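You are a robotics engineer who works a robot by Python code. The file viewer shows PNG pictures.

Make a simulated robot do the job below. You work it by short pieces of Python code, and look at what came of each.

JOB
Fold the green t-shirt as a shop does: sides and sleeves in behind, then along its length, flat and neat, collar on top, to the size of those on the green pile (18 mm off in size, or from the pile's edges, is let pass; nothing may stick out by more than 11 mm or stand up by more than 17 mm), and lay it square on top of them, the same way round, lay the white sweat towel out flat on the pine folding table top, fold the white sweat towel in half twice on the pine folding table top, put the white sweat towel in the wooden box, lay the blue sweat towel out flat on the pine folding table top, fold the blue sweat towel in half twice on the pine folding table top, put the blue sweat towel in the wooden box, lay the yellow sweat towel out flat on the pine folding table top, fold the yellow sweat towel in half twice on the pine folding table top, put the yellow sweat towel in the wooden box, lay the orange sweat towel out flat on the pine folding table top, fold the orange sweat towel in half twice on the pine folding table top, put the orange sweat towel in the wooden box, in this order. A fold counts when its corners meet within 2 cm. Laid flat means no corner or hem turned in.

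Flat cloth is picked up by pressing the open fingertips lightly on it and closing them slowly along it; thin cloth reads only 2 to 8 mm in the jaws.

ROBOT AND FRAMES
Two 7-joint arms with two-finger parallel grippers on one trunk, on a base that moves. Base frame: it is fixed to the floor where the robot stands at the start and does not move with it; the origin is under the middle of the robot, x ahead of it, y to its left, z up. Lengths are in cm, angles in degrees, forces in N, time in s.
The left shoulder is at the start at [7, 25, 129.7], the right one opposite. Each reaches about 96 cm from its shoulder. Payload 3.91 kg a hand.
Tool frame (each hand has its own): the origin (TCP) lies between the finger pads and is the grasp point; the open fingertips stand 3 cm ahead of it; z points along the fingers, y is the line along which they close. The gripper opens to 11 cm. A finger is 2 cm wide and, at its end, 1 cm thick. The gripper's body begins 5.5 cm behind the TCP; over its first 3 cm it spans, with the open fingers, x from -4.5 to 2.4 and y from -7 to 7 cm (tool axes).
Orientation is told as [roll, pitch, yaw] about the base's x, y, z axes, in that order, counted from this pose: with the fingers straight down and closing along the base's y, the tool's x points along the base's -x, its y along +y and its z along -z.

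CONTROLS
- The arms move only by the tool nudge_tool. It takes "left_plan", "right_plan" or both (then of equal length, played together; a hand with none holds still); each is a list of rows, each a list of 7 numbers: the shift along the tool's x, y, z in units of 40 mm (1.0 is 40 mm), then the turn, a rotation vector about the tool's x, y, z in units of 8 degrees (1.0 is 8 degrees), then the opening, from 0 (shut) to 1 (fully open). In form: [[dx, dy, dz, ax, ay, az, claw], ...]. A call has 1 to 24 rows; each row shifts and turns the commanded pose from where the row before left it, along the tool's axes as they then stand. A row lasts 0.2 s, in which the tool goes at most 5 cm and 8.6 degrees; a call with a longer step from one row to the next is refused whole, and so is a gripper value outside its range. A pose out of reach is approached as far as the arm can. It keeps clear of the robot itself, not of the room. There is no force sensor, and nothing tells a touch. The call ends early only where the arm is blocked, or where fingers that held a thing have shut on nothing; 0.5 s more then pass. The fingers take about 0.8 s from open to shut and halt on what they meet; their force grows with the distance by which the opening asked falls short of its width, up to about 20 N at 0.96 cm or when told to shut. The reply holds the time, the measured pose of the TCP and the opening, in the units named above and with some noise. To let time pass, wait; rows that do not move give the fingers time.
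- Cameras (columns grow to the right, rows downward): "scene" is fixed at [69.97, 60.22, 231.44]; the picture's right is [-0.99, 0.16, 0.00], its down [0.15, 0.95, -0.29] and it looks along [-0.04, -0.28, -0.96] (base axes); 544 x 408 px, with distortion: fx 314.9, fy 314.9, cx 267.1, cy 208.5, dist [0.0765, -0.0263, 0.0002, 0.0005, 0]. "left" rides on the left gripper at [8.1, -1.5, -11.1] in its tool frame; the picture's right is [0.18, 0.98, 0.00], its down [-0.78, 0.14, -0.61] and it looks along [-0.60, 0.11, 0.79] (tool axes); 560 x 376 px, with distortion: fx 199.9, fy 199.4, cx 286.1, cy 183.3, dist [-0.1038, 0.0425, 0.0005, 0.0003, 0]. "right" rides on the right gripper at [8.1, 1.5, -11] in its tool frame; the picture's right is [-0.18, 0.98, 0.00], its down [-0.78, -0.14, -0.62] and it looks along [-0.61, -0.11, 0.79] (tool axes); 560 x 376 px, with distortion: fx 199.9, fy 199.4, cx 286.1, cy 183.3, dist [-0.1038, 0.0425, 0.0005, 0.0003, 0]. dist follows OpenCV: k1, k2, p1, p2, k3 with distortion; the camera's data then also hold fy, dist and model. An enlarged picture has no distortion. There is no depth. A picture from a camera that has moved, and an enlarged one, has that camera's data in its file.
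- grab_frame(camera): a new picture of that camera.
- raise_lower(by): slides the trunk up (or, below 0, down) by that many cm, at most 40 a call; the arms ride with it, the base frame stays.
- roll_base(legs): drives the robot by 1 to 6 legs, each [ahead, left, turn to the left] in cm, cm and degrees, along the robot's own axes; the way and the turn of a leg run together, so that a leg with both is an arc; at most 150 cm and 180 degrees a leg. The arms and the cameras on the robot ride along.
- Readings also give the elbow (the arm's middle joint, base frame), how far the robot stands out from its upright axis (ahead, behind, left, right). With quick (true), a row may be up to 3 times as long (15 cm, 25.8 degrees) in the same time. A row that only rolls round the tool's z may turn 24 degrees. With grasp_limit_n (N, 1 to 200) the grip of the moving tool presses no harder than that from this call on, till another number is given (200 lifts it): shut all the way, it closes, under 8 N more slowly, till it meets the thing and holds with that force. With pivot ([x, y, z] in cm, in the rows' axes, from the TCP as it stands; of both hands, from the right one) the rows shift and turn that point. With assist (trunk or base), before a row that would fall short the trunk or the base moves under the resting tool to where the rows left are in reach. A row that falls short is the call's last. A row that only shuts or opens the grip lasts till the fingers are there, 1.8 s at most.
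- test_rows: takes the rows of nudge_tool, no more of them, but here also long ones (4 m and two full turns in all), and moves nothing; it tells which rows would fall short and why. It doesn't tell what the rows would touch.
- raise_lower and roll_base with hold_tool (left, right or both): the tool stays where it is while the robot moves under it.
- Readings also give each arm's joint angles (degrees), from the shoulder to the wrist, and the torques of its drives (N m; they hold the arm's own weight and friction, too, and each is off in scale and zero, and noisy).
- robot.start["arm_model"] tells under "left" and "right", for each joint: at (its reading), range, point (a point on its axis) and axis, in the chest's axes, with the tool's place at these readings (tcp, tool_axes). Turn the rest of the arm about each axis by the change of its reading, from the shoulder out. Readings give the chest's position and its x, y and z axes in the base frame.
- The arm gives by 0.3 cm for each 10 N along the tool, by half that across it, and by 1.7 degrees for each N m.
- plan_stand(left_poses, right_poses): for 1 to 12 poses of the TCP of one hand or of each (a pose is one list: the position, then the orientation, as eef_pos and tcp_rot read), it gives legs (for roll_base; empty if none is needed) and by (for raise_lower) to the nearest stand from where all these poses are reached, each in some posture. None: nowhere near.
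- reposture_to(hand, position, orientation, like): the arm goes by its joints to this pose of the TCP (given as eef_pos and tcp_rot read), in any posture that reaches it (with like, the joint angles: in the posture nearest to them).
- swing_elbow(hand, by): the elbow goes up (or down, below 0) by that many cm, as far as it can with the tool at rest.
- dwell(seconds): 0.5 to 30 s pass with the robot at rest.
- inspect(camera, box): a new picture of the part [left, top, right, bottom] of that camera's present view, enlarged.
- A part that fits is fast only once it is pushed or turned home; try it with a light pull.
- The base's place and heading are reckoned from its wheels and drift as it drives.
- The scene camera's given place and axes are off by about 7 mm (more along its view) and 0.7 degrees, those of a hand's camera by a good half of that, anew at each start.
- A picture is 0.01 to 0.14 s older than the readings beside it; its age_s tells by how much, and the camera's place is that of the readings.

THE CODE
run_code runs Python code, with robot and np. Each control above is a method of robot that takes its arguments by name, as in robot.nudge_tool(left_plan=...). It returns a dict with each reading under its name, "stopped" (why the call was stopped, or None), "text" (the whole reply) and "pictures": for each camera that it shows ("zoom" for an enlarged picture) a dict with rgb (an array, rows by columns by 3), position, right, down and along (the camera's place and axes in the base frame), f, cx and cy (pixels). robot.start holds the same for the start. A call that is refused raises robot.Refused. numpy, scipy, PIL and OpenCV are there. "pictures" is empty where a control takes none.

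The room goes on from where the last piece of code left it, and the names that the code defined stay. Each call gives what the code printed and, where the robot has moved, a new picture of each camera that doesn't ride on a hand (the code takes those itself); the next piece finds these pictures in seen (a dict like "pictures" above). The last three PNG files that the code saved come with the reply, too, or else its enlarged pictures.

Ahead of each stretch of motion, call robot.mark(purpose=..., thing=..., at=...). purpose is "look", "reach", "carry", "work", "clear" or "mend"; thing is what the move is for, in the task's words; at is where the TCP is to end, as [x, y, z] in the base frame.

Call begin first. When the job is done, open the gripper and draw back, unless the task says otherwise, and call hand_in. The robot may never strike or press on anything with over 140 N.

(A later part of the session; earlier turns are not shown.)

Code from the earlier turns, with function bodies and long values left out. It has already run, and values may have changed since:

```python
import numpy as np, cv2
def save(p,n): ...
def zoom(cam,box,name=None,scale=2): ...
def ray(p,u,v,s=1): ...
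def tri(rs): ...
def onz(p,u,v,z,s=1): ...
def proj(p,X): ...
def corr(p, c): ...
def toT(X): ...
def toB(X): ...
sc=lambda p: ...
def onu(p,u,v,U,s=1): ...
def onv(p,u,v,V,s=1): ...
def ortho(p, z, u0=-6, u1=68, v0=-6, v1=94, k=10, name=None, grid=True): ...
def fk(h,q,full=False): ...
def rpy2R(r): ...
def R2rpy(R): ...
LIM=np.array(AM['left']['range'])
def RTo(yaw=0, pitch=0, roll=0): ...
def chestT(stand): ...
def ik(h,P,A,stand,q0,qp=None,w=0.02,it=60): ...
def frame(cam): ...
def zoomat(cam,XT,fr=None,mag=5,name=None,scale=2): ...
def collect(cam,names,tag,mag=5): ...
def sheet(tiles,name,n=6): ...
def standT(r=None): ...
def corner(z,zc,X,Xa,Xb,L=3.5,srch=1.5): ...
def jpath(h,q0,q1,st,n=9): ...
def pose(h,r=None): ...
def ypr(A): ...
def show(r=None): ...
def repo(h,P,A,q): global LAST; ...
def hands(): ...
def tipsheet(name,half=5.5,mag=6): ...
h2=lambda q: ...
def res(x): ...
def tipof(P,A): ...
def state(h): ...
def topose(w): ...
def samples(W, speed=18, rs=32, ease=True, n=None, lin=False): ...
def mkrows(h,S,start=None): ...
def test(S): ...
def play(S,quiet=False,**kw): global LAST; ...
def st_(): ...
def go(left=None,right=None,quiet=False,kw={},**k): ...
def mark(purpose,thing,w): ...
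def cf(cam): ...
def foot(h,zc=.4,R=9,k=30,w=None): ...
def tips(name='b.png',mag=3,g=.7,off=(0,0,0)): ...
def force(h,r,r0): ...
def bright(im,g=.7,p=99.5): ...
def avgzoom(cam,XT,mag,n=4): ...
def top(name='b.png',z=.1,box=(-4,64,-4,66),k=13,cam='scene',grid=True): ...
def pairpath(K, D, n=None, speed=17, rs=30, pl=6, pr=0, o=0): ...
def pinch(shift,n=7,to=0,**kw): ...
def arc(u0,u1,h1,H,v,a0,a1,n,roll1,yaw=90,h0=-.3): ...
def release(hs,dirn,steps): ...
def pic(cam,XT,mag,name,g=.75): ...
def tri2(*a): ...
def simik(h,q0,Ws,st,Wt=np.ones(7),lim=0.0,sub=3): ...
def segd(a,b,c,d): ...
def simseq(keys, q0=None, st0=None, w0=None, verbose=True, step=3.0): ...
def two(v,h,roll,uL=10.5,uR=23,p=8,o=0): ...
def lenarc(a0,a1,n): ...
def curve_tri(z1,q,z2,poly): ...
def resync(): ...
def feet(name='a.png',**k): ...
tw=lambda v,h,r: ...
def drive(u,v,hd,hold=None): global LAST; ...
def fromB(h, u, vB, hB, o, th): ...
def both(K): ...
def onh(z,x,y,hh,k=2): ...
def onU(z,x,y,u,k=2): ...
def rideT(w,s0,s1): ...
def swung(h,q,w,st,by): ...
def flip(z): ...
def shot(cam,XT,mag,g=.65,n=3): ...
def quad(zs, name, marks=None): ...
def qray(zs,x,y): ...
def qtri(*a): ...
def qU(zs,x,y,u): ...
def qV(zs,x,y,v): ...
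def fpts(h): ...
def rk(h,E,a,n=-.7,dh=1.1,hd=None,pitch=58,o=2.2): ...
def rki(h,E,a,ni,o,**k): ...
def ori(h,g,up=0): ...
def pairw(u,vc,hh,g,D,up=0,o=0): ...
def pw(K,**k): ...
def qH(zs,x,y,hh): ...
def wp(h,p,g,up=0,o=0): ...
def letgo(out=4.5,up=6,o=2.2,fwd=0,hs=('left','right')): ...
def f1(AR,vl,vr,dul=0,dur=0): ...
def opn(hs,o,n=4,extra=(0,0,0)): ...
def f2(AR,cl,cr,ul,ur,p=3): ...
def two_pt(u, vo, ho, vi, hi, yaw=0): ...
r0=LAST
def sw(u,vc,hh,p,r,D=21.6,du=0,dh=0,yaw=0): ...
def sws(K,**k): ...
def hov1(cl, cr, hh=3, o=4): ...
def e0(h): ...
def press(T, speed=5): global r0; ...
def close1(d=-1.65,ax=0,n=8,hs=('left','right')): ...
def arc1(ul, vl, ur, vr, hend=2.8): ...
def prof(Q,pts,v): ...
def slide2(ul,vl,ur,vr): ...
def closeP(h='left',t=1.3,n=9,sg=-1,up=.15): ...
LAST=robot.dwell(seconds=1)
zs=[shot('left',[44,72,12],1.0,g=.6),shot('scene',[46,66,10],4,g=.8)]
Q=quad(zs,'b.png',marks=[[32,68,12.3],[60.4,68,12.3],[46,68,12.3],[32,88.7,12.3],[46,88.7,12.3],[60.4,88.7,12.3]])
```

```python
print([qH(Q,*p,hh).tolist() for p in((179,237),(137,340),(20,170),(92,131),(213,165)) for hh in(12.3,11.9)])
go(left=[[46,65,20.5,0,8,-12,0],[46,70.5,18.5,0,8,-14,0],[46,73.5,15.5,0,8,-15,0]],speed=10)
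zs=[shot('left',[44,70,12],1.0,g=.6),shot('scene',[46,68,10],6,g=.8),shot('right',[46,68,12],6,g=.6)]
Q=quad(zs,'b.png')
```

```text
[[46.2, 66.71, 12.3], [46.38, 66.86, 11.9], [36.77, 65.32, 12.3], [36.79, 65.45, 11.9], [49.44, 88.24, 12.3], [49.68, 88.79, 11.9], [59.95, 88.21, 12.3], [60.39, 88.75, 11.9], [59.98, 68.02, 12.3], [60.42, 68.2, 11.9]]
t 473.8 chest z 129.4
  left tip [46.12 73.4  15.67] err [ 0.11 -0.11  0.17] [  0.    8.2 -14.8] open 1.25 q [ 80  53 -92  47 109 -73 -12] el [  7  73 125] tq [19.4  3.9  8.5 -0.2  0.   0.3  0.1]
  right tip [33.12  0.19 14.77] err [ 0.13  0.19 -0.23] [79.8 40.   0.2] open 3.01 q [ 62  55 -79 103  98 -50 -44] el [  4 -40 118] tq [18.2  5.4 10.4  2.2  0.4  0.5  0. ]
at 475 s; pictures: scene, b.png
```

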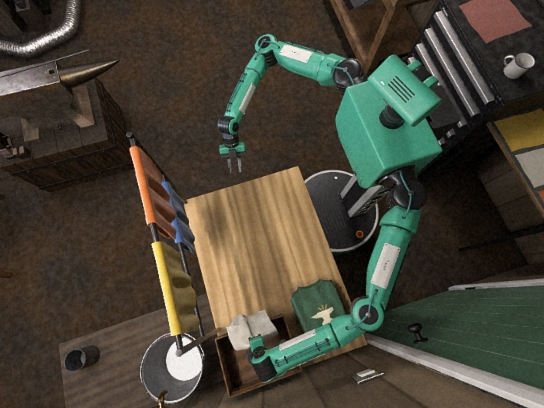

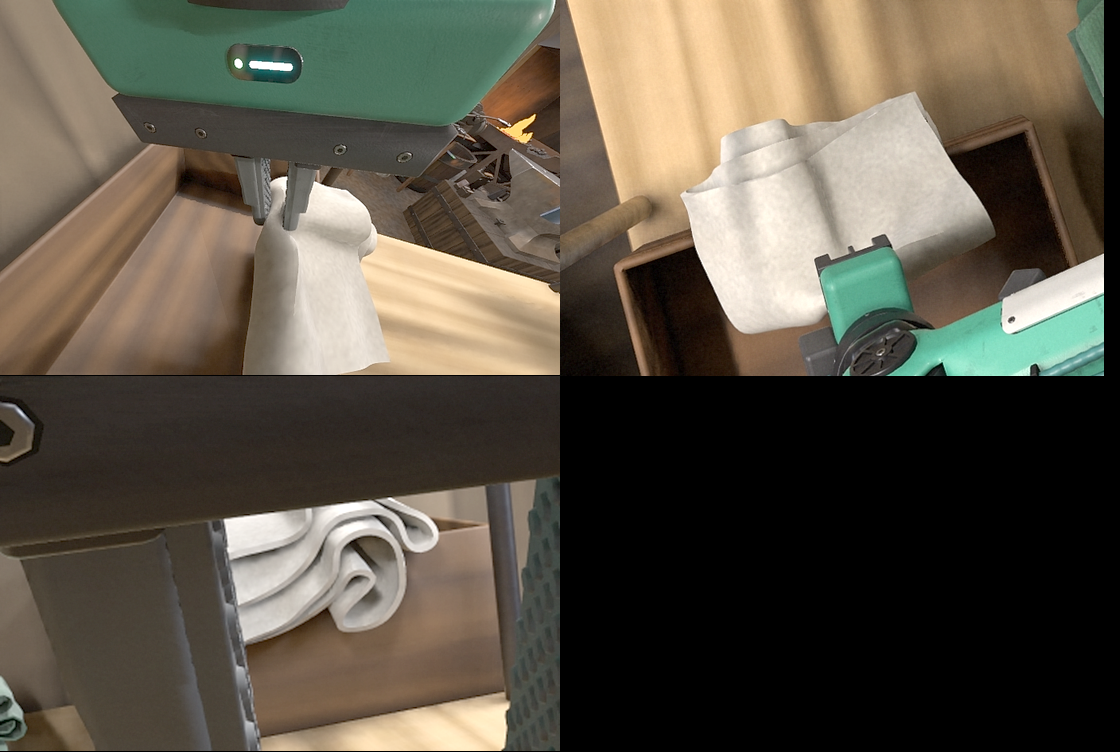

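```python
zs=[shot('scene',[38,66,13],12,g=.9,n=5),shot('scene',[52,64,13],12,g=.9,n=5),shot('right',[40,64,12],6,g=.7),shot('left',[40,68,13],1.5,g=.7)]
Q=quad(zs,'b.png')
print(LIM, {k:LAST[k] for k in LAST if 'stand' in k or 'out' in k})
```

```text
[[ -66.  170.]
 [ -23.  147.]
 [-147.  147.]
 [   2.  144.]
 [-164.  164.]
 [-115.  115.]
 [-172.  172.]] {"left joints allow a turn about the tool's z of": [160.0, -190.0], 'stands out': [75.0, 29.0, 66.0, 64.0]}
at 475 s; pictures: b.png
```

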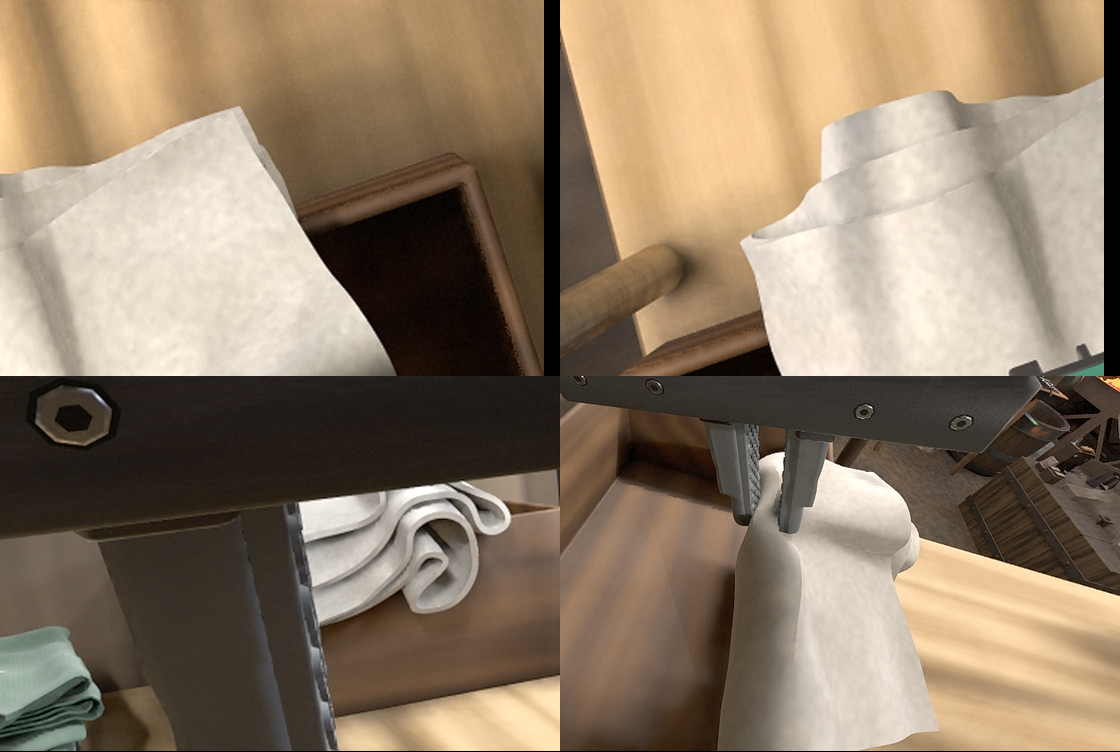

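```python
q,wst=simseq([('back',[45,62,21,0,8,-12,0],None,None),('a',[29,34,18,0,8,-12,0],None,None),('lay',[28,49,1.3,0,8,-17,0],None,None),('up',[26,50,8,-20,8,-10,0],None,None),('G',[19.5,44,.6,-90,0,17,0],None,None),('lift',[26,46,22,-90,0,10,0],None,None),('mid',[44,60,33,-90,0,15,0],None,None),('over',[52,77,31,-90,0,20,0],None,None),('touch',[53,77.5,17,-90,0,25,0],None,None),('m',[47,77.5,10,-90,0,22,0],None,None),('end',[41.5,77.5,2.5,-90,0,15,0],None,None),('out',[40,76,20,-90,0,15,0],None,None)])
mark('mend','white sweat towel',[28,49,1.3,0,8,-17,0])
go(left=[[46,70,19.5,0,8,-13,0],[44,61,21.5,0,8,-12,0],[35,44,20.5,0,8,-12,0],[28.5,34,18.5,0,8,-12,0]],speed=15)
LAST=robot.dwell(seconds=.5)
zs=[shot('right',[29,34,11],3,g=.8),shot('scene',[29,34,10],7,g=.9)]
Q=quad(zs,'b.png')
```

```text
back     err  0.0 gap  82 Lelv  74 L [ 87  56 -95  70 101 -72  11] [  6  74 128] R [ 62  55 -79 102  99 -50 -44] [  5 -40 118]
a        err  0.0 gap  53 Lelv  75 L [  86   49 -101  114   80  -65   66] [  9  71 127] R [ 62  55 -79 102  99 -50 -44] [  5 -40 118]
lay      err  0.0 gap  56 Lelv  76 L [  70   61 -106  100   83  -42   37] [  1  76 122] R [ 62  55 -79 102  99 -50 -44] [  5 -40 118]
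up       err  0.0 gap  69 Lelv  77 L [  78   65 -106  108   83  -55   22] [  0  77 125] R [ 62  55 -79 102  99 -50 -44] [  5 -40 118]
G        err  0.0 gap  61 Lelv  77 L [  74   56 -121  121   36  -57   -2] [  4  74 122] R [ 62  55 -79 102  99 -50 -44] [  5 -40 118]
lift     err  0.0 gap  60 Lelv  76 L [ 101   61 -112  122   79  -72  -28] [  2  76 133] R [ 62  55 -79 102  99 -50 -44] [  5 -40 118]
mid      err  0.0 gap  64 Lelv  76 L [ 106   57 -106   85   92  -75  -63] [  4  75 136] R [ 62  55 -79 102  99 -50 -44] [  5 -40 118]
over     err  0.0 gap  80 Lelv  75 L [  98   52 -103   49  100  -69  -95] [  8  72 133] R [ 62  55 -79 102  99 -50 -44] [  5 -40 118]
touch    err  0.0 gap  89 Lelv  73 L [  84   51 -102   47  102  -51  -97] [  8  72 126] R [ 62  55 -79 102  99 -50 -44] [  5 -40 118]
m        err  0.0 gap  90 Lelv  75 L [  80   57 -105   57  100  -45  -92] [  5  75 125] R [ 62  55 -79 102  99 -50 -44] [  5 -40 118]
end      err  0.0 gap  91 Lelv  75 L [  74   58 -108   58  100  -45  -92] [  4  75 123] R [ 62  55 -79 102  99 -50 -44] [  5 -40 118]
out      err  0.0 gap  90 Lelv  78 L [  94   68 -107   77   93  -62  -82] [ -2  78 130] R [ 62  55 -79 102  99 -50 -44] [  5 -40 118]
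t 479.3 chest z 129.21
  left tip [28.48 33.89 18.64] err [-0.01 -0.11  0.14] [ -0.3   7.8 -12. ] open 1.28 q [  87   49 -100  116   80  -66   67] el [  9  71 128] tq [16.3  0.8 11.4  1.1 -0.2  0.4  0. ]
  right tip [33.12  0.14 14.76] err [ 0.12  0.13 -0.25] [79.8 40.1  0.2] open 3.01 q [ 62  55 -78 103  99 -50 -44] el [  4 -40 118] tq [17.5  5.3 10.1  3.   0.5  0.5  0. ]
at 480 s; pictures: scene, b.png
```

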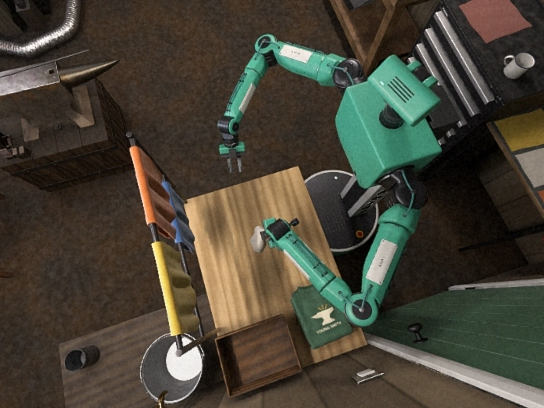

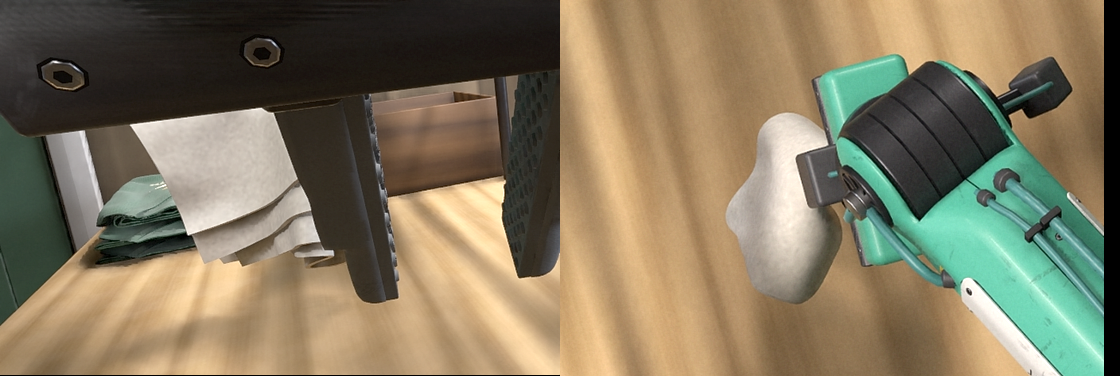

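```python
mark('mend','white sweat towel',[28,46,1.2,0,8,-17,0])
go(left=[[29,32.5,16,0,8,-14,0],[29,34.5,12.5,0,8,-17,0],[28.5,38.5,8.3,0,8,-20,0],[28,43,3.7,0,8,-20,0],[28,46,1.3,0,8,-17,0]],speed=9)
zs=[shot('right',[28,38,2],3.5,g=.9),shot('scene',[28,40,2],7,g=.9),shot('left',[26,42,1],1.1,g=.9)]
Q=quad(zs,'b.png')
```

```text
t 483.7 chest z 129.43
  left tip [27.99 46.02  1.44] err [-0.01  0.04  0.14] [ -0.4   8.1 -17.3] open 1.23 q [  70   59 -105  102   79  -43   42] el [  2  75 121] tq [14.4  5.   9.7  2.9 -0.1  0.4  0. ]
  right tip [33.1   0.17 14.76] err [ 0.11  0.17 -0.24] [79.8 40.   0.2] open 3.01 q [ 62  55 -79 102  99 -50 -44] el [  4 -40 118] tq [18.2  5.4 10.5  2.4  0.4  0.5  0. ]
at 484 s; pictures: scene, b.png
```

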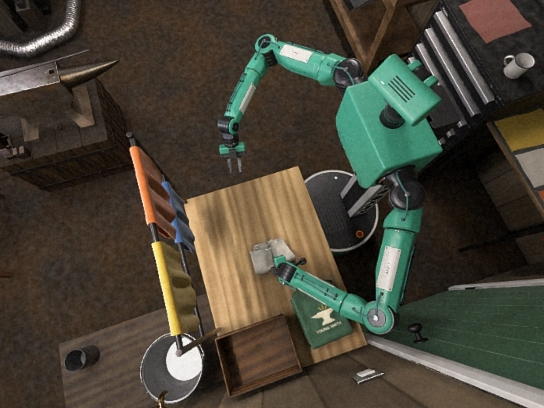

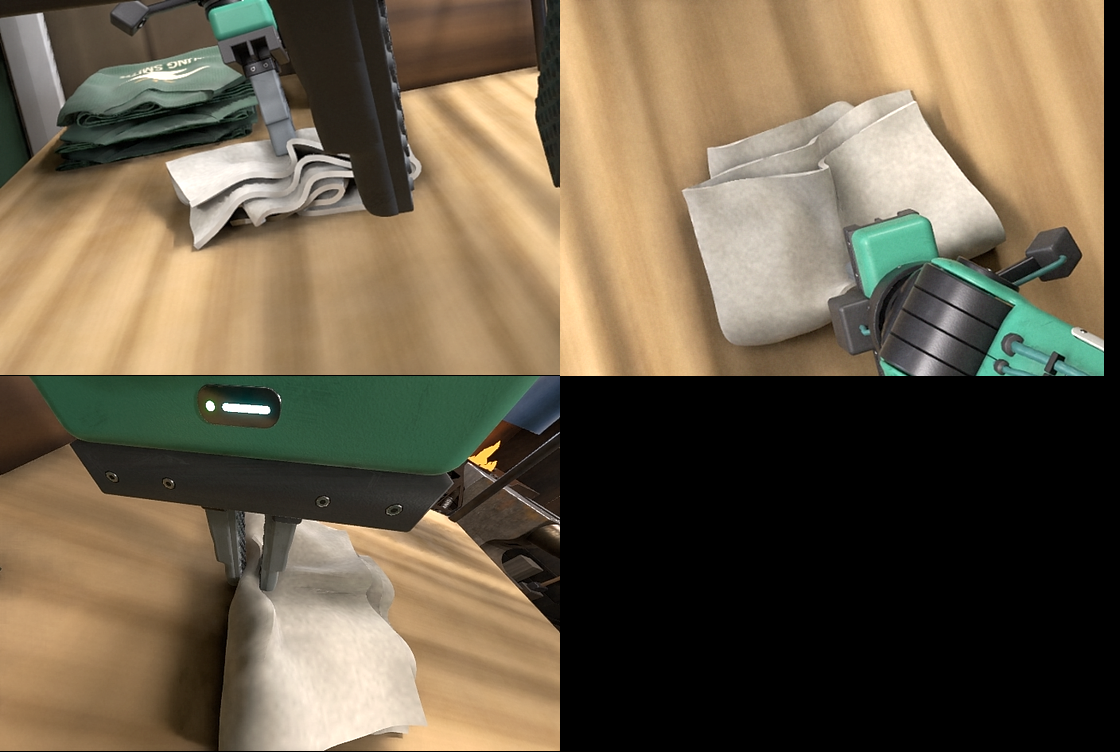

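```python
for uc,vp in((19,45),(18,42),(20,38)):
    print(uc,vp)
    q,wst=simseq([('drag',[uc,vp,1.3,0,8,-17,0],[31,20,14,130,15,5,3],None),('hov',[uc-7,vp+1,5,0,3,-15,4],[uc+7,vp+1,6,180,3,15,4],None),('grasp',[uc-7,vp+1,.5,0,3,-15,4],[uc+7,vp+1,.5,180,3,15,4],None),('lift',[uc-7,vp-12,17,0,3,-5,0],[uc+7,vp-12,17,180,3,5,0],None)])
Q=quad([shot('scene',[28,40,2],7,g=.9)],'b.png');
print([qH(Q,*p,2).tolist() for p in((180,345),(445,245),(350,92),(123,189),(148,148))])
```

```text
19 45
drag     err  0.0 gap  42 Lelv  78 L [  66   66 -107  116   65  -42   55] [ -2  78 122] R [ 76  15 -91  82  93 -82 -65] [ 20 -16 120]
hov      err 14.8 gap  18 Lelv  80 L [  68   73 -108  127   65  -49   58] [ -6  80 124] R [  68  -23  -96   49   71  -85 -104] [ 16  10 116]
grasp    err  8.9 gap  17 Lelv  79 L [  64   70 -110  122   61  -45   59] [ -5  79 122] R [  57  -23  -88   45   55  -86 -108] [ 13  10 110]
lift     err 12.3 gap  16 Lelv  78 L [ 79  50 -99 138  69 -79  89] [  8  72 124] R [  89   -8 -105   77   95  -81  -96] [ 22  -1 128]
18 42
drag     err  0.0 gap  40 Lelv  77 L [  65   63 -107  118   59  -44   63] [ -1  77 121] R [ 76  15 -91  82  93 -82 -65] [ 20 -16 120]
hov      err 13.0 gap  17 Lelv  79 L [  67   70 -108  129   60  -51   65] [ -4  79 123] R [  62  -23  -87   50   60  -95 -105] [ 14  10 113]
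grasp    err  5.5 gap  16 Lelv  78 L [  63   67 -110  124   56  -47   66] [ -3  78 121] R [  57  -23  -87   46   55  -90 -108] [ 13  10 110]
lift     err 10.6 gap  16 Lelv  77 L [ 78  45 -98 138  68 -81  95] [ 11  69 123] R [  89   -3 -104   83   93  -81  -94] [ 22  -4 128]
20 38
drag     err  0.0 gap  36 Lelv  75 L [  66   57 -106  116   59  -46   67] [  3  74 119] R [ 76  15 -91  82  93 -82 -65] [ 20 -16 120]
hov      err 24.8 gap  18 Lelv  77 L [  67   63 -107  128   59  -53   71] [  0  77 121] R [  92  -20 -136   48  120  -71  -93] [ 19   7 130]
grasp    err 12.0 gap  18 Lelv  76 L [  63   60 -109  123   55  -49   71] [  1  76 119] R [  59  -21  -79   40   49  -95 -107] [ 14   8 111]
lift     err  0.2 gap  15 Lelv  75 L [ 78  37 -97 133  70 -81  97] [ 14  65 123] R [  70    3  -81   86   71 -102  -99] [ 20  -8 116]
[[36.86, 46.83, 2.0], [17.86, 45.97, 2.0], [20.63, 34.08, 2.0], [37.45, 35.71, 2.0], [35.0, 33.55, 2.0]]
at 484 s; pictures: b.png
```

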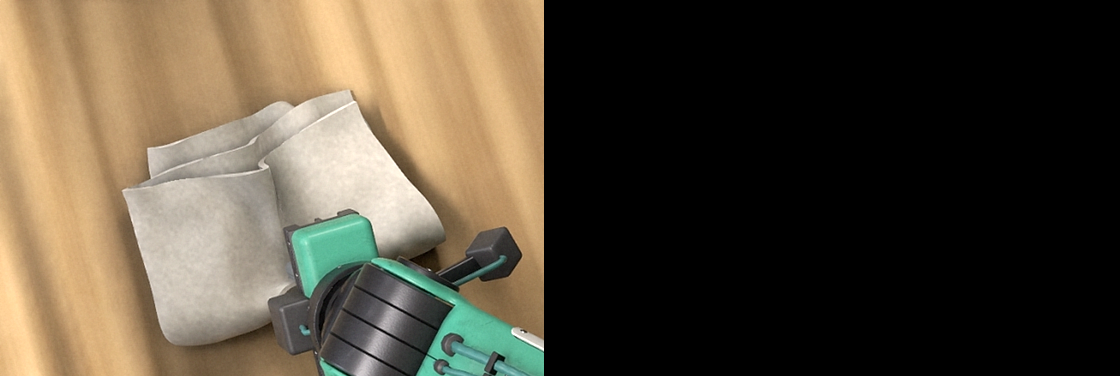

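```python
for uc,vp in((22,24),(24,28),(26,30)):
    print(uc,vp)
    q,wst=simseq([('drag',[uc,vp,1.3,0,8,-17,0],[36,8,14,130,15,5,3],None),('hov',[uc-7,vp+1,5,0,3,-15,4],[uc+7,vp+1,6,180,3,15,4],None),('grasp',[uc-7,vp+1,.5,0,3,-15,4],[uc+7,vp+1,.5,180,3,15,4],None),('lift',[uc-7,vp-8,15,0,3,-5,0],[uc+7,vp-8,15,180,3,5,0],None),('lay',[uc-7,vp+4,1,0,3,-15,0],[uc+7,vp+4,1,180,3,15,0],None)])
```

```text
22 24
drag     err  0.0 gap  36 Lelv  75 L [  65   37 -103  111   54  -54   82] [ 12  65 115] R [ 76  26 -89  80  94 -84 -78] [ 18 -24 121]
hov      err  0.0 gap  16 Lelv  66 L [  66   40 -104  122   56  -61   88] [ 11  66 116] R [  75   -4 -104   70   79  -89 -103] [ 21  -3 119]
grasp    err  0.0 gap  16 Lelv  66 L [  63   39 -106  118   52  -58   87] [ 10  66 114] R [  70   -6 -106   64   77  -85 -105] [ 20  -2 116]
lift     err  0.0 gap  16 Lelv  64 L [ 76  21 -97 121  69 -82 101] [ 19  55 120] R [  82   17  -97   93   83  -86 -102] [ 21 -17 124]
lay      err  0.0 gap  16 Lelv  68 L [  63   44 -105  119   53  -57   84] [  9  68 115] R [  70  -10 -106   59   78  -85 -106] [ 19   1 116]
24 28
drag     err  0.0 gap  38 Lelv  75 L [  66   41 -104  109   58  -51   75] [ 10  67 117] R [ 76  26 -89  80  94 -84 -78] [ 18 -24 121]
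hov      err  0.0 gap  15 Lelv  69 L [  68   46 -104  121   60  -58   81] [  9  69 118] R [  74  -11 -103   58   80  -89 -107] [ 20   2 119]
grasp    err  0.0 gap  15 Lelv  69 L [  64   44 -106  116   56  -55   81] [  9  68 116] R [  70  -13 -106   52   78  -85 -110] [ 18   3 116]
lift     err  0.0 gap  15 Lelv  67 L [ 78  27 -98 122  70 -80  96] [ 17  59 122] R [  82   10  -97   85   84  -87 -104] [ 22 -13 123]
lay      err  0.0 gap  15 Lelv  71 L [  65   48 -106  118   58  -54   77] [  7  71 117] R [  69  -18 -106   45   79  -85 -112] [ 17   6 116]
26 30
drag     err  0.0 gap  39 Lelv  75 L [  68   43 -104  107   62  -49   70] [ 10  68 117] R [ 76  26 -89  80  94 -84 -78] [ 18 -24 121]
hov      err  0.0 gap  15 Lelv  70 L [  70   48 -105  119   63  -56   76] [  8  70 119] R [  74  -16 -103   49   81  -88 -113] [ 19   5 119]
grasp    err  0.0 gap  14 Lelv  70 L [  66   46 -106  114   60  -53   76] [  8  69 117] R [  69  -19 -106   40   79  -84 -116] [ 17   7 116]
lift     err  0.0 gap  15 Lelv  68 L [ 80  30 -99 120  72 -77  92] [ 17  61 123] R [  82    7  -97   79   85  -87 -107] [ 22 -11 123]
lay      err 24.9 gap  15 Lelv  71 L [  66   50 -106  115   62  -52   72] [  6  71 118] R [  41  -17  -36   42    1 -111 -125] [  9   5 102]
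at 484 s; pictures: none, as the robot has not moved
```

```python
mark('mend','white sweat towel',[22,24,1.2,0,8,-17,0])
L=[[27.8,44.5,5,0,8,-17,0],[27,39,12,0,8,-14,0],[25,28,18,0,8,-12,0],[23,16,18,0,8,-12,0],[22.3,12.5,15,0,8,-15,0],[22,15,10.5,0,8,-19,0],[22,19.5,5.5,0,8,-20,0],[22,22.5,2.5,0,8,-19,0],[22,24.3,1.1,0,8,-17,0]]
a=state('right');b=np.array([40,8,13,150,8,5,4])
R=[a+(b-a)*s for s in(.05,.2,.42,.62,.72,.82,.92,.97,1)]
S=samples({'left':L,'right':R},speed=12)
play(S)
zs=[shot('scene',[22,19,2],7,g=.9),shot('left',[20,21,1],1.1,g=.9),shot('right',[24,19,2],2,g=.9)]
Q=quad(zs,'b.png')
```

```text
t 491.0 chest z 129.44
  left tip [21.95 24.34  1.23] err [-0.06  0.04  0.13] [ -0.3   8.3 -17.1] open 1.12 q [  68   37 -108  111   54  -52   84] el [ 12  65 117] tq [16.1  1.6  8.7  4.5 -0.2 -0.1  0. ]
  right tip [40.12  8.09 12.74] err [ 0.15  0.08 -0.26] [149.9   8.5   5.1] open 3.92 q [ 78  20 -91  71  88 -87 -99] el [ 20 -20 121] tq [25.7 -0.5  9.8  0.6  0.1  0.   0.1]
at 491 s; pictures: scene, b.png
```

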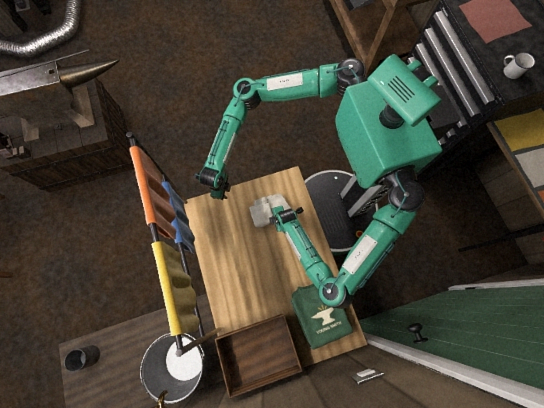

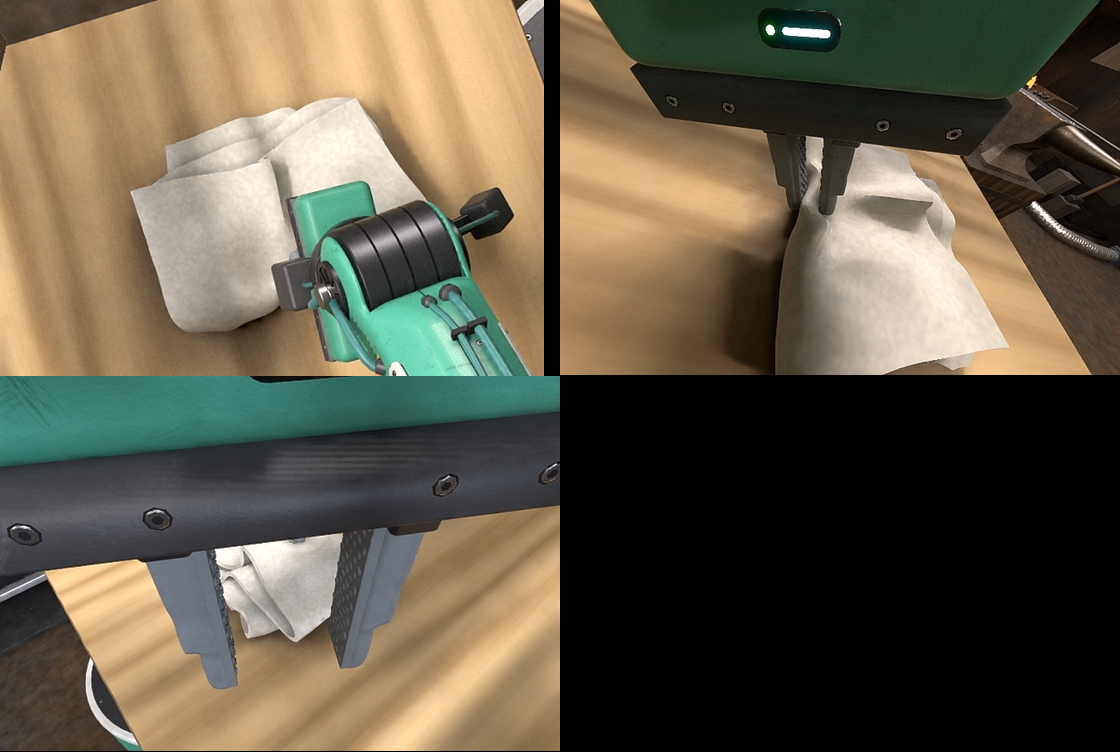

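```python
mark('mend','white sweat towel',[15.3,25.5,5.5,0,3,-15,4.5])
L=[[22,24.9,1.15,0,8,-17,2.4],[22,25.7,1.2,0,8,-17,4.2],[21.6,25.9,4.8,0,7,-17,4.4],[18,25.7,6.2,0,4,-15,4.5],[15.3,25.5,5.8,0,3,-15,4.5]]
R=[[39.8,9.5,12.5,153,8,6,4],[39.3,12,12,157,7,8,4.1],[37.5,18,10.5,167,6,11,4.3],[33,24,8,177,4,14,4.5],[29.6,25.5,6.5,180,3,15,4.5]]
S=samples({'left':L,'right':R},speed=9,rs=20)
play(S)
feet('a.png',zc=1.0)
zs=[shot('scene',[22,19,2],7,g=.9),shot('left',[14,22,1],1.3,g=.9),shot('right',[30,22,2],1.3,g=.9)]
Q=quad(zs,'b.png')
```

```text
t 495.4 chest z 129.48
  left tip [15.37 25.49  5.85] err [ 0.07 -0.02  0.06] [ -0.2   3.  -14.8] open 4.55 q [  72   40 -108  123   58  -59   90] el [ 12  66 119] tq [14.9  2.   9.2  5.7 -0.2  0.5  0. ]
  right tip [29.74 25.62  6.33] err [ 0.15  0.1  -0.16] [179.9   3.2  14.7] open 4.51 q [  75   -4 -102   69   78  -90 -104] el [ 20  -3 118] tq [23.8 -2.7  9.2  1.9  0.2 -0.2  0. ]
at 495 s; pictures: scene, a.png, b.png
```

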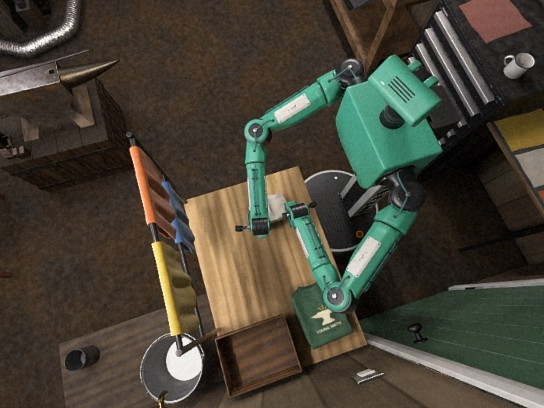

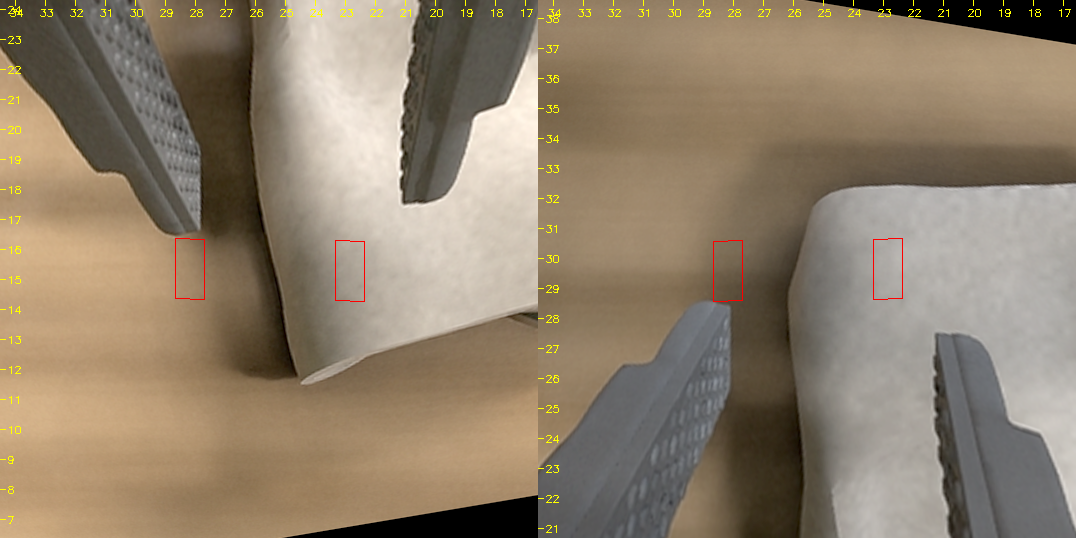

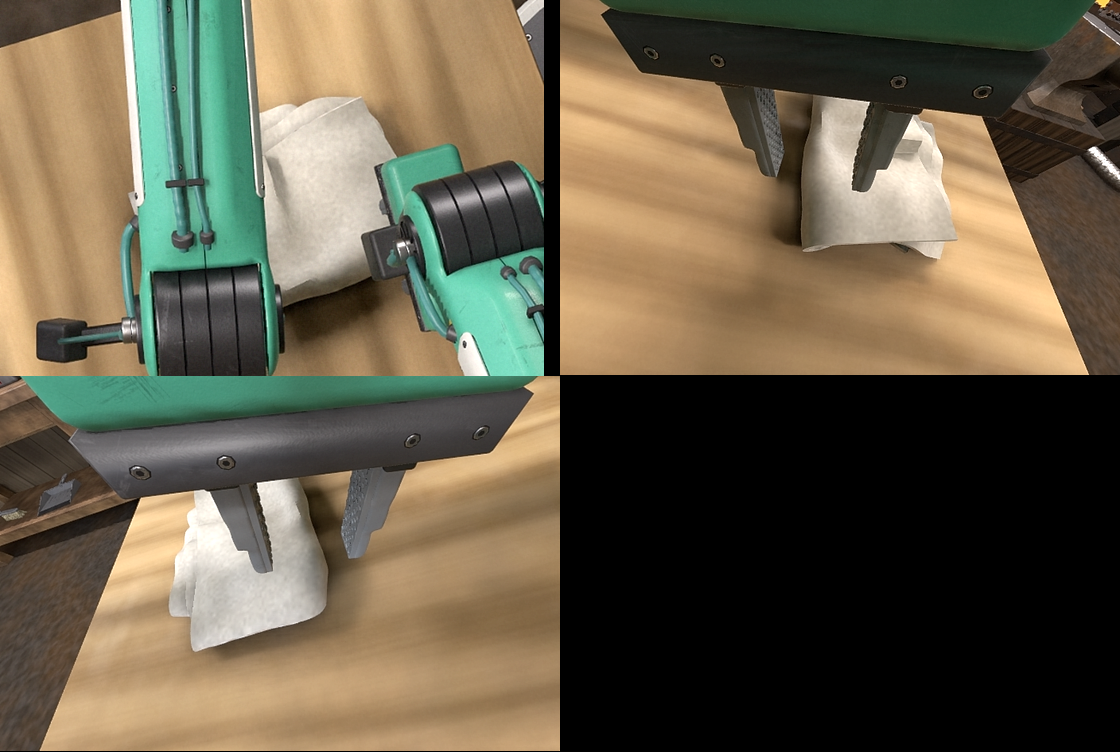

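```python
mark('mend','white sweat towel',[15.4,22,.5,0,3,-15,0])
press({'left':[15.4,23.45,.5,0,3,-15,4.5],'right':[29.4,24.1,.42,180,3,15,4.5]})
zs=[shot('left',[14,23,1],2,g=.9),shot('right',[30,23,2],2,g=.9)]
Q=quad(zs,'b.png')
```

```text
{'left': (1.9, [15.38, 23.44, 0.49]), 'right': (4.1, [29.26, 24.12, 0.3])}
at 498 s; pictures: scene, b.png
```

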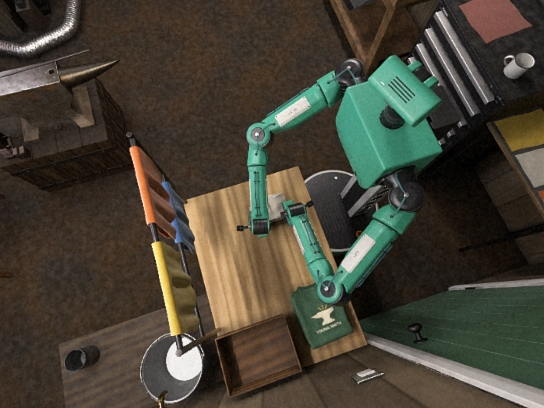

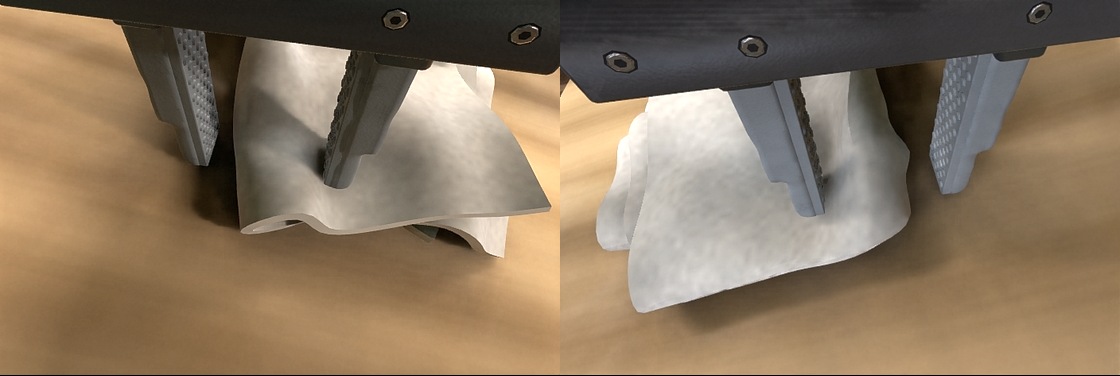

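```python
def closeP(hs=('left',),t=1.3,n=9,d=(0,-1),up=0.,f=.95):
    S={}
    for h in hs:
        w=state(h);rows=[]
        for s in np.arange(1,n+1)/n:
            x=w.copy();o=w[6]*(1-s);k=min(1,(w[6]-o)/(w[6]-t));x[:2]+=np.array(d)*(w[6]-t)/2*f*k;x[2]+=up*k*k;x[6]=o;rows.append(x)
        S[h]=np.array(rows)
    play(S,quiet=True);print({h:(LAST[h+'_opening'],round(float(force(h,LAST,r0)),1)) for h in hs})
closeP(('left','right'),n=10,up=.02)
zs=[shot('left',[14,22,1],2,g=.9),shot('right',[30,22,2],2,g=.9)]
Q=quad(zs,'b.png');st_()
```

```text
{'left': (1.23, 4.6), 'right': (1.25, 7.8)}
t 501.0 chest z 129.37
  left tip [15.29 21.93  0.62] err [-0.04  0.    0.28] [ -0.1   3.1 -15.5] open 1.23 q [  66   33 -109  116   52  -57   92] el [ 13  63 115] tq [13.8  1.7  7.3  4.4 -0.2  0.1  0.1]
  right tip [29.35 22.63  0.53] err [0.12 0.16 0.05] [179.8   3.5  15.1] open 1.25 q [  71   -2 -105   68   76  -85 -105] el [ 20  -5 116] tq [20.  -2.3  7.2  1.2  0.2 -0.1  0. ]
at 501 s; pictures: scene, b.png
```

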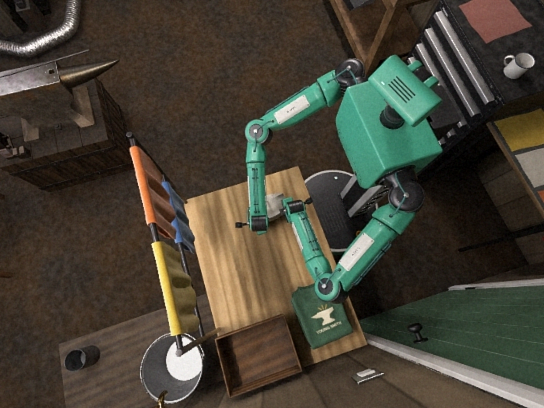

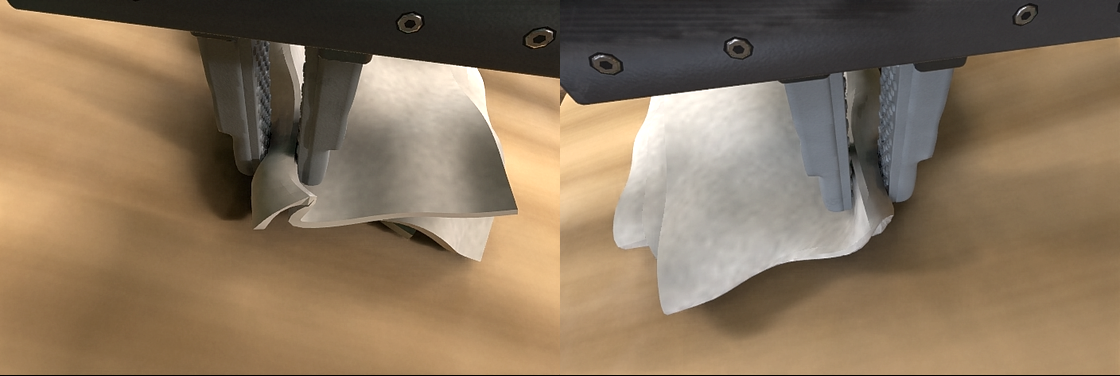

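```python
def two(K,ul,ur,p=1,dv=0,dh=.35):
    return dict(left=[[ul,v,hh,0,p,r,0] for v,hh,r in K],right=[[ur,v+dv,hh+dh,180,p,-r,0] for v,hh,r in K])
mark('mend','white sweat towel',[15,17,15,0,1,-5,0])
W=two([(21.3,3.5,-15),(19,9.5,-10),(17,15,-4)],15,29.5,p=0,dv=-.4,dh=.2)
W['right'][0][1]=21.6;W['right'][0][0]=29.3;W['left'][0][0]=15.2
go(**W,speed=9)
LAST=robot.dwell(seconds=1)
zs=[shot('left',[14,17,8],1.5,g=.9),shot('right',[30,17,8],1.5,g=.9),shot('scene',[22,17,8],8,g=.9)]
Q=quad(zs,'b.png')
```

```text
t 504.0 chest z 129.42
  left tip [14.99 16.89 15.08] err [-0.02 -0.1   0.08] [-0.3  0.2 -4.1] open 1.12 q [  82   21 -101  120   75  -78  100] el [ 19  55 124] tq [16.7 -0.1 10.5  3.5 -0.1  0.3  0.1]
  right tip [29.63 16.63 15.  ] err [ 0.14  0.03 -0.2 ] [179.9   0.3   4.1] open 1.06 q [  82   17  -97   95   80  -86 -100] el [ 21 -17 124] tq [23.3 -1.1 10.8  0.7 -0.1  0.   0. ]
at 507 s; pictures: scene, b.png
```

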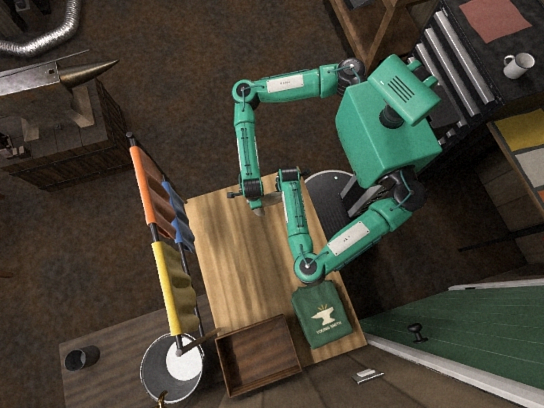

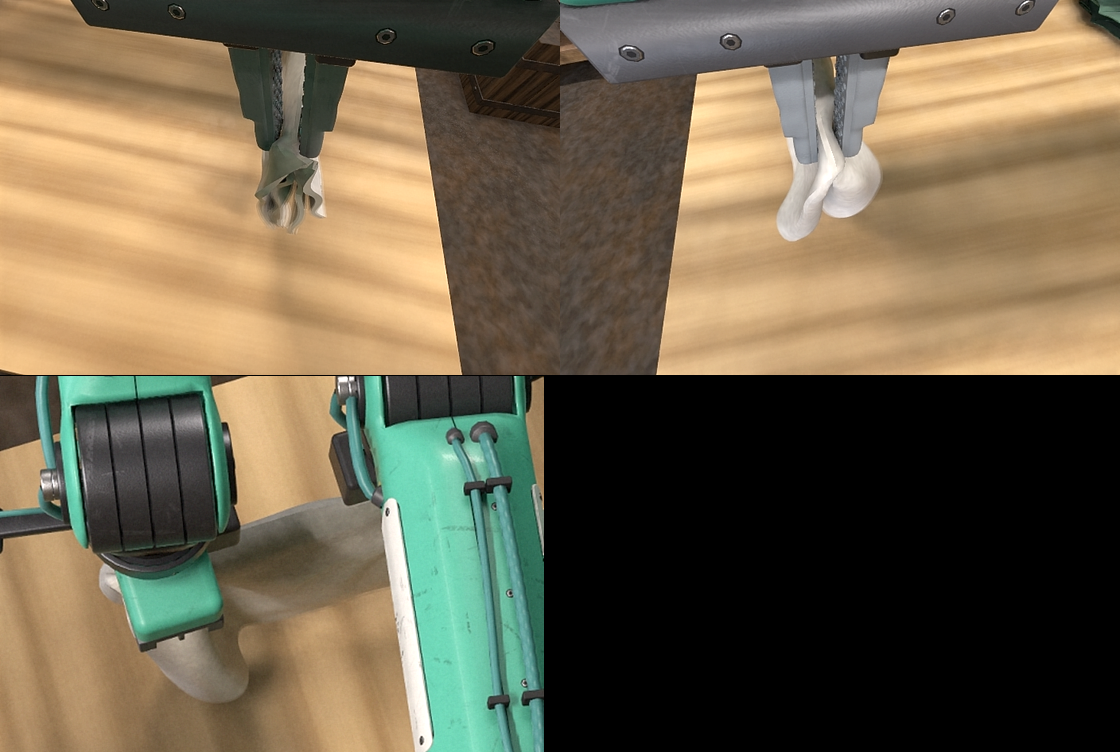

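```python
zs=[shot('left',[13,17,9],4.5,g=.8),shot('right',[31,17.5,9],4.5,g=1.3),shot('scene',[29,19,7],14,g=.8,n=5),shot('scene',[20,17,7],14,g=.8,n=5)]
Q=quad(zs,'b.png')
```

```text
at 508 s; pictures: b.png
```

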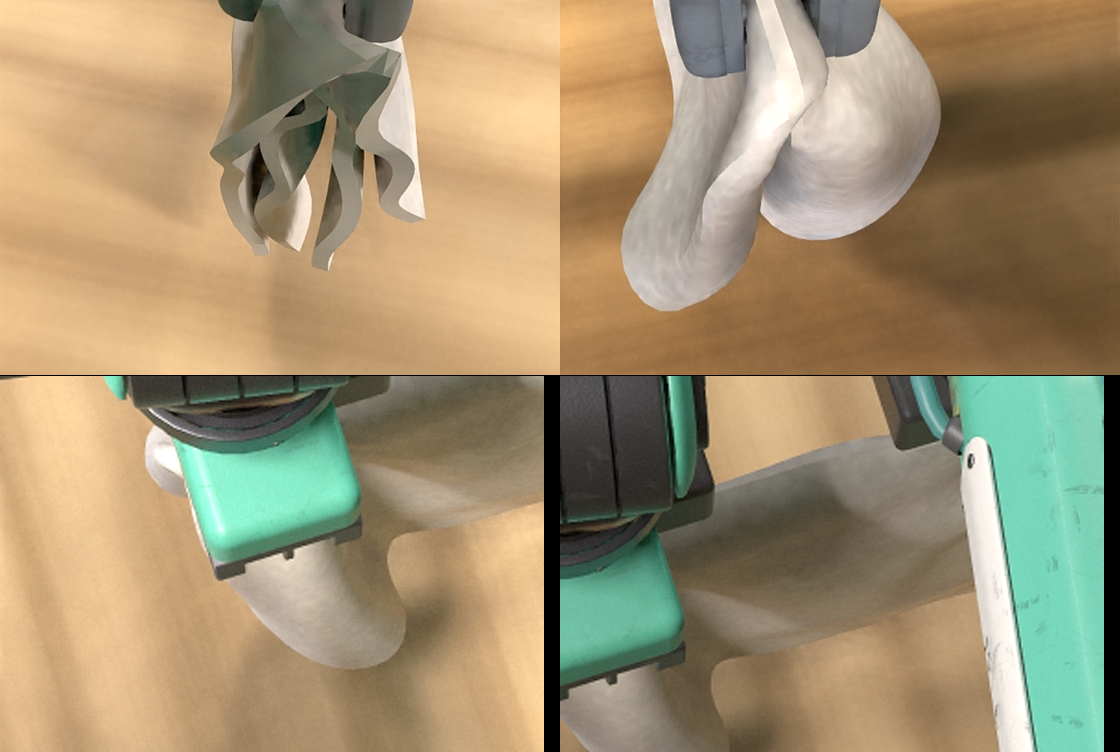

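```python
def tilt2(K,D=14.5):
    L=[];R=[]
    for u,v,hh,t,r in K:
        L.append([u,v,hh,0,-t,r,0]);R.append([u+D*np.cos(np.radians(t)),v-.4,hh+.2-D*np.sin(np.radians(t)),180,t,-r,0])
    return dict(left=L,right=R)
W=tilt2([(21,12.5,16,6,-6),(24,11,15.6,11,-10),(22.5,12,13.8,11,-14),(19.5,14.5,11.3,10,-17)])
S=samples(W,speed=9,rs=20)
q,wst=simseq([('p%d'%i,a,b,None) for i,(a,b) in enumerate(zip(W['left'],W['right']))])
mark('mend','white sweat towel',[16.5,25,1.2,0,0,-15,0])
if wst<1: play(S)
zs=[shot('left',[18,12,4],2.5,g=.8),shot('right',[35,13,3],2.5,g=1.3),shot('scene',[28,13,4],8,g=.8,n=5)]
Q=quad(zs,'b.png')
```

```text
p0       err  0.0 gap  13 Lelv  54 L [ 81  16 -97 104  86 -77  88] [ 20  51 123] R [  81   17  -96   81   86  -88 -115] [ 21 -18 123]
p1       err  0.0 gap  12 Lelv  51 L [ 79  15 -94  96  91 -76  79] [ 20  51 122] R [  81   13  -98   69   89  -92 -124] [ 21 -15 123]
p2       err  0.0 gap  12 Lelv  53 L [ 76  19 -95 100  89 -71  80] [ 19  53 120] R [  80   10 -100   69   87  -93 -121] [ 21 -13 122]
p3       err  0.0 gap  13 Lelv  57 L [ 73  25 -97 107  84 -66  82] [ 17  57 119] R [  78    7 -102   71   85  -93 -115] [ 21 -11 121]
t 510.6 chest z 129.51
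  left tip [19.43 14.42 11.37] err [-0.07 -0.08  0.07] [ -0.2 -10.  -17. ] open 1.1 q [ 73  24 -96 107  83 -66  82] el [ 17  57 119] tq [18.4 -0.8 11.2  4.   0.3  0.4  0. ]
  right tip [33.85 14.16  8.76] err [ 0.09  0.05 -0.23] [179.9  10.3  16.9] open 1.03 q [  78    8 -102   71   85  -93 -115] el [ 21 -11 121] tq [25.8 -1.8  9.9  0.7  0.1 -0.4  0. ]
at 511 s; pictures: scene, b.png
```

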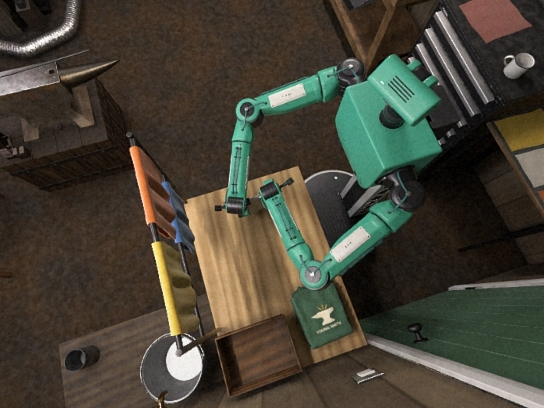

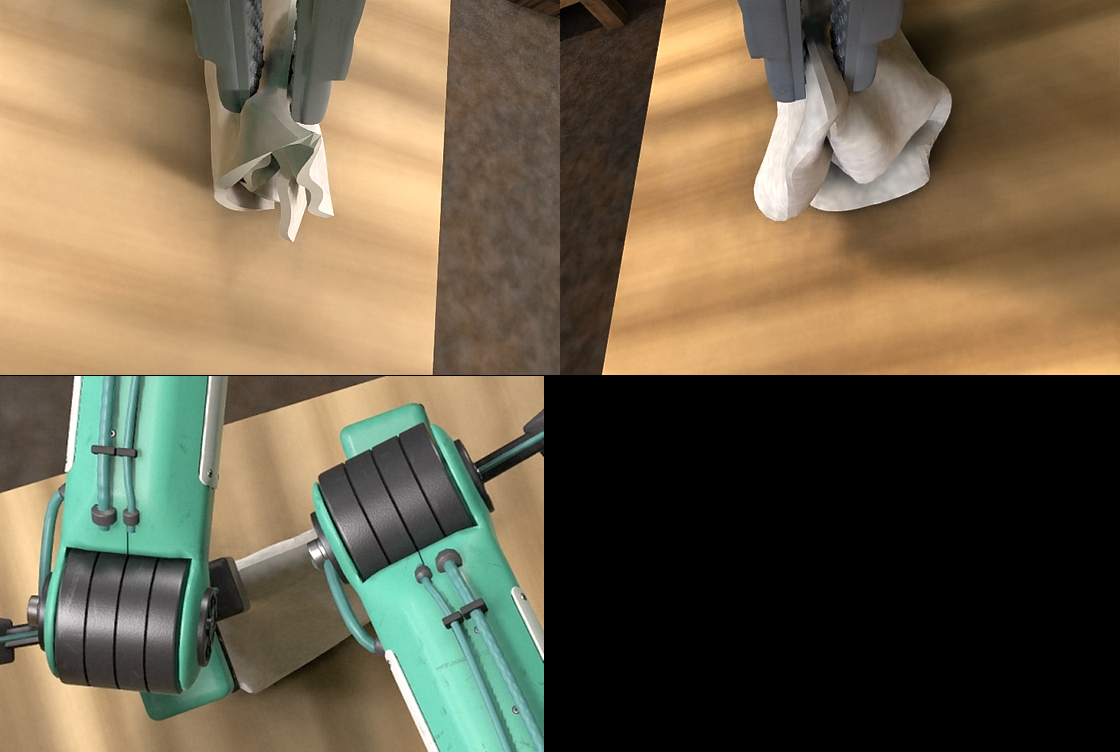

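```python
W=tilt2([(17.5,18,10.3,9,-18),(16.3,21.5,7.2,5,-18)])
play(samples(W,speed=8,rs=20))
zs=[shot('left',[15,17,2],2.2,g=.8),shot('right',[32,17,2],2.2,g=1.3),shot('scene',[24,16,3],8,g=.8,n=5)]
Q=quad(zs,'b.png')
```

```text
t 513.0 chest z 129.42
  left tip [16.31 21.44  7.33] err [ 0.02 -0.07  0.13] [ -0.4  -5.  -17.9] open 1.1 q [  70   36 -101  117   71  -61   83] el [ 13  64 117] tq [16.   1.7 10.3  5.3  0.   0.5  0.1]
  right tip [30.84 21.26  5.9 ] err [ 0.11  0.16 -0.24] [179.9   5.3  18. ] open 1.03 q [  76   -1 -104   70   81  -91 -107] el [ 21  -5 119] tq [24.8 -1.9  9.4  1.2  0.1 -0.4  0.1]
at 513 s; pictures: scene, b.png
```

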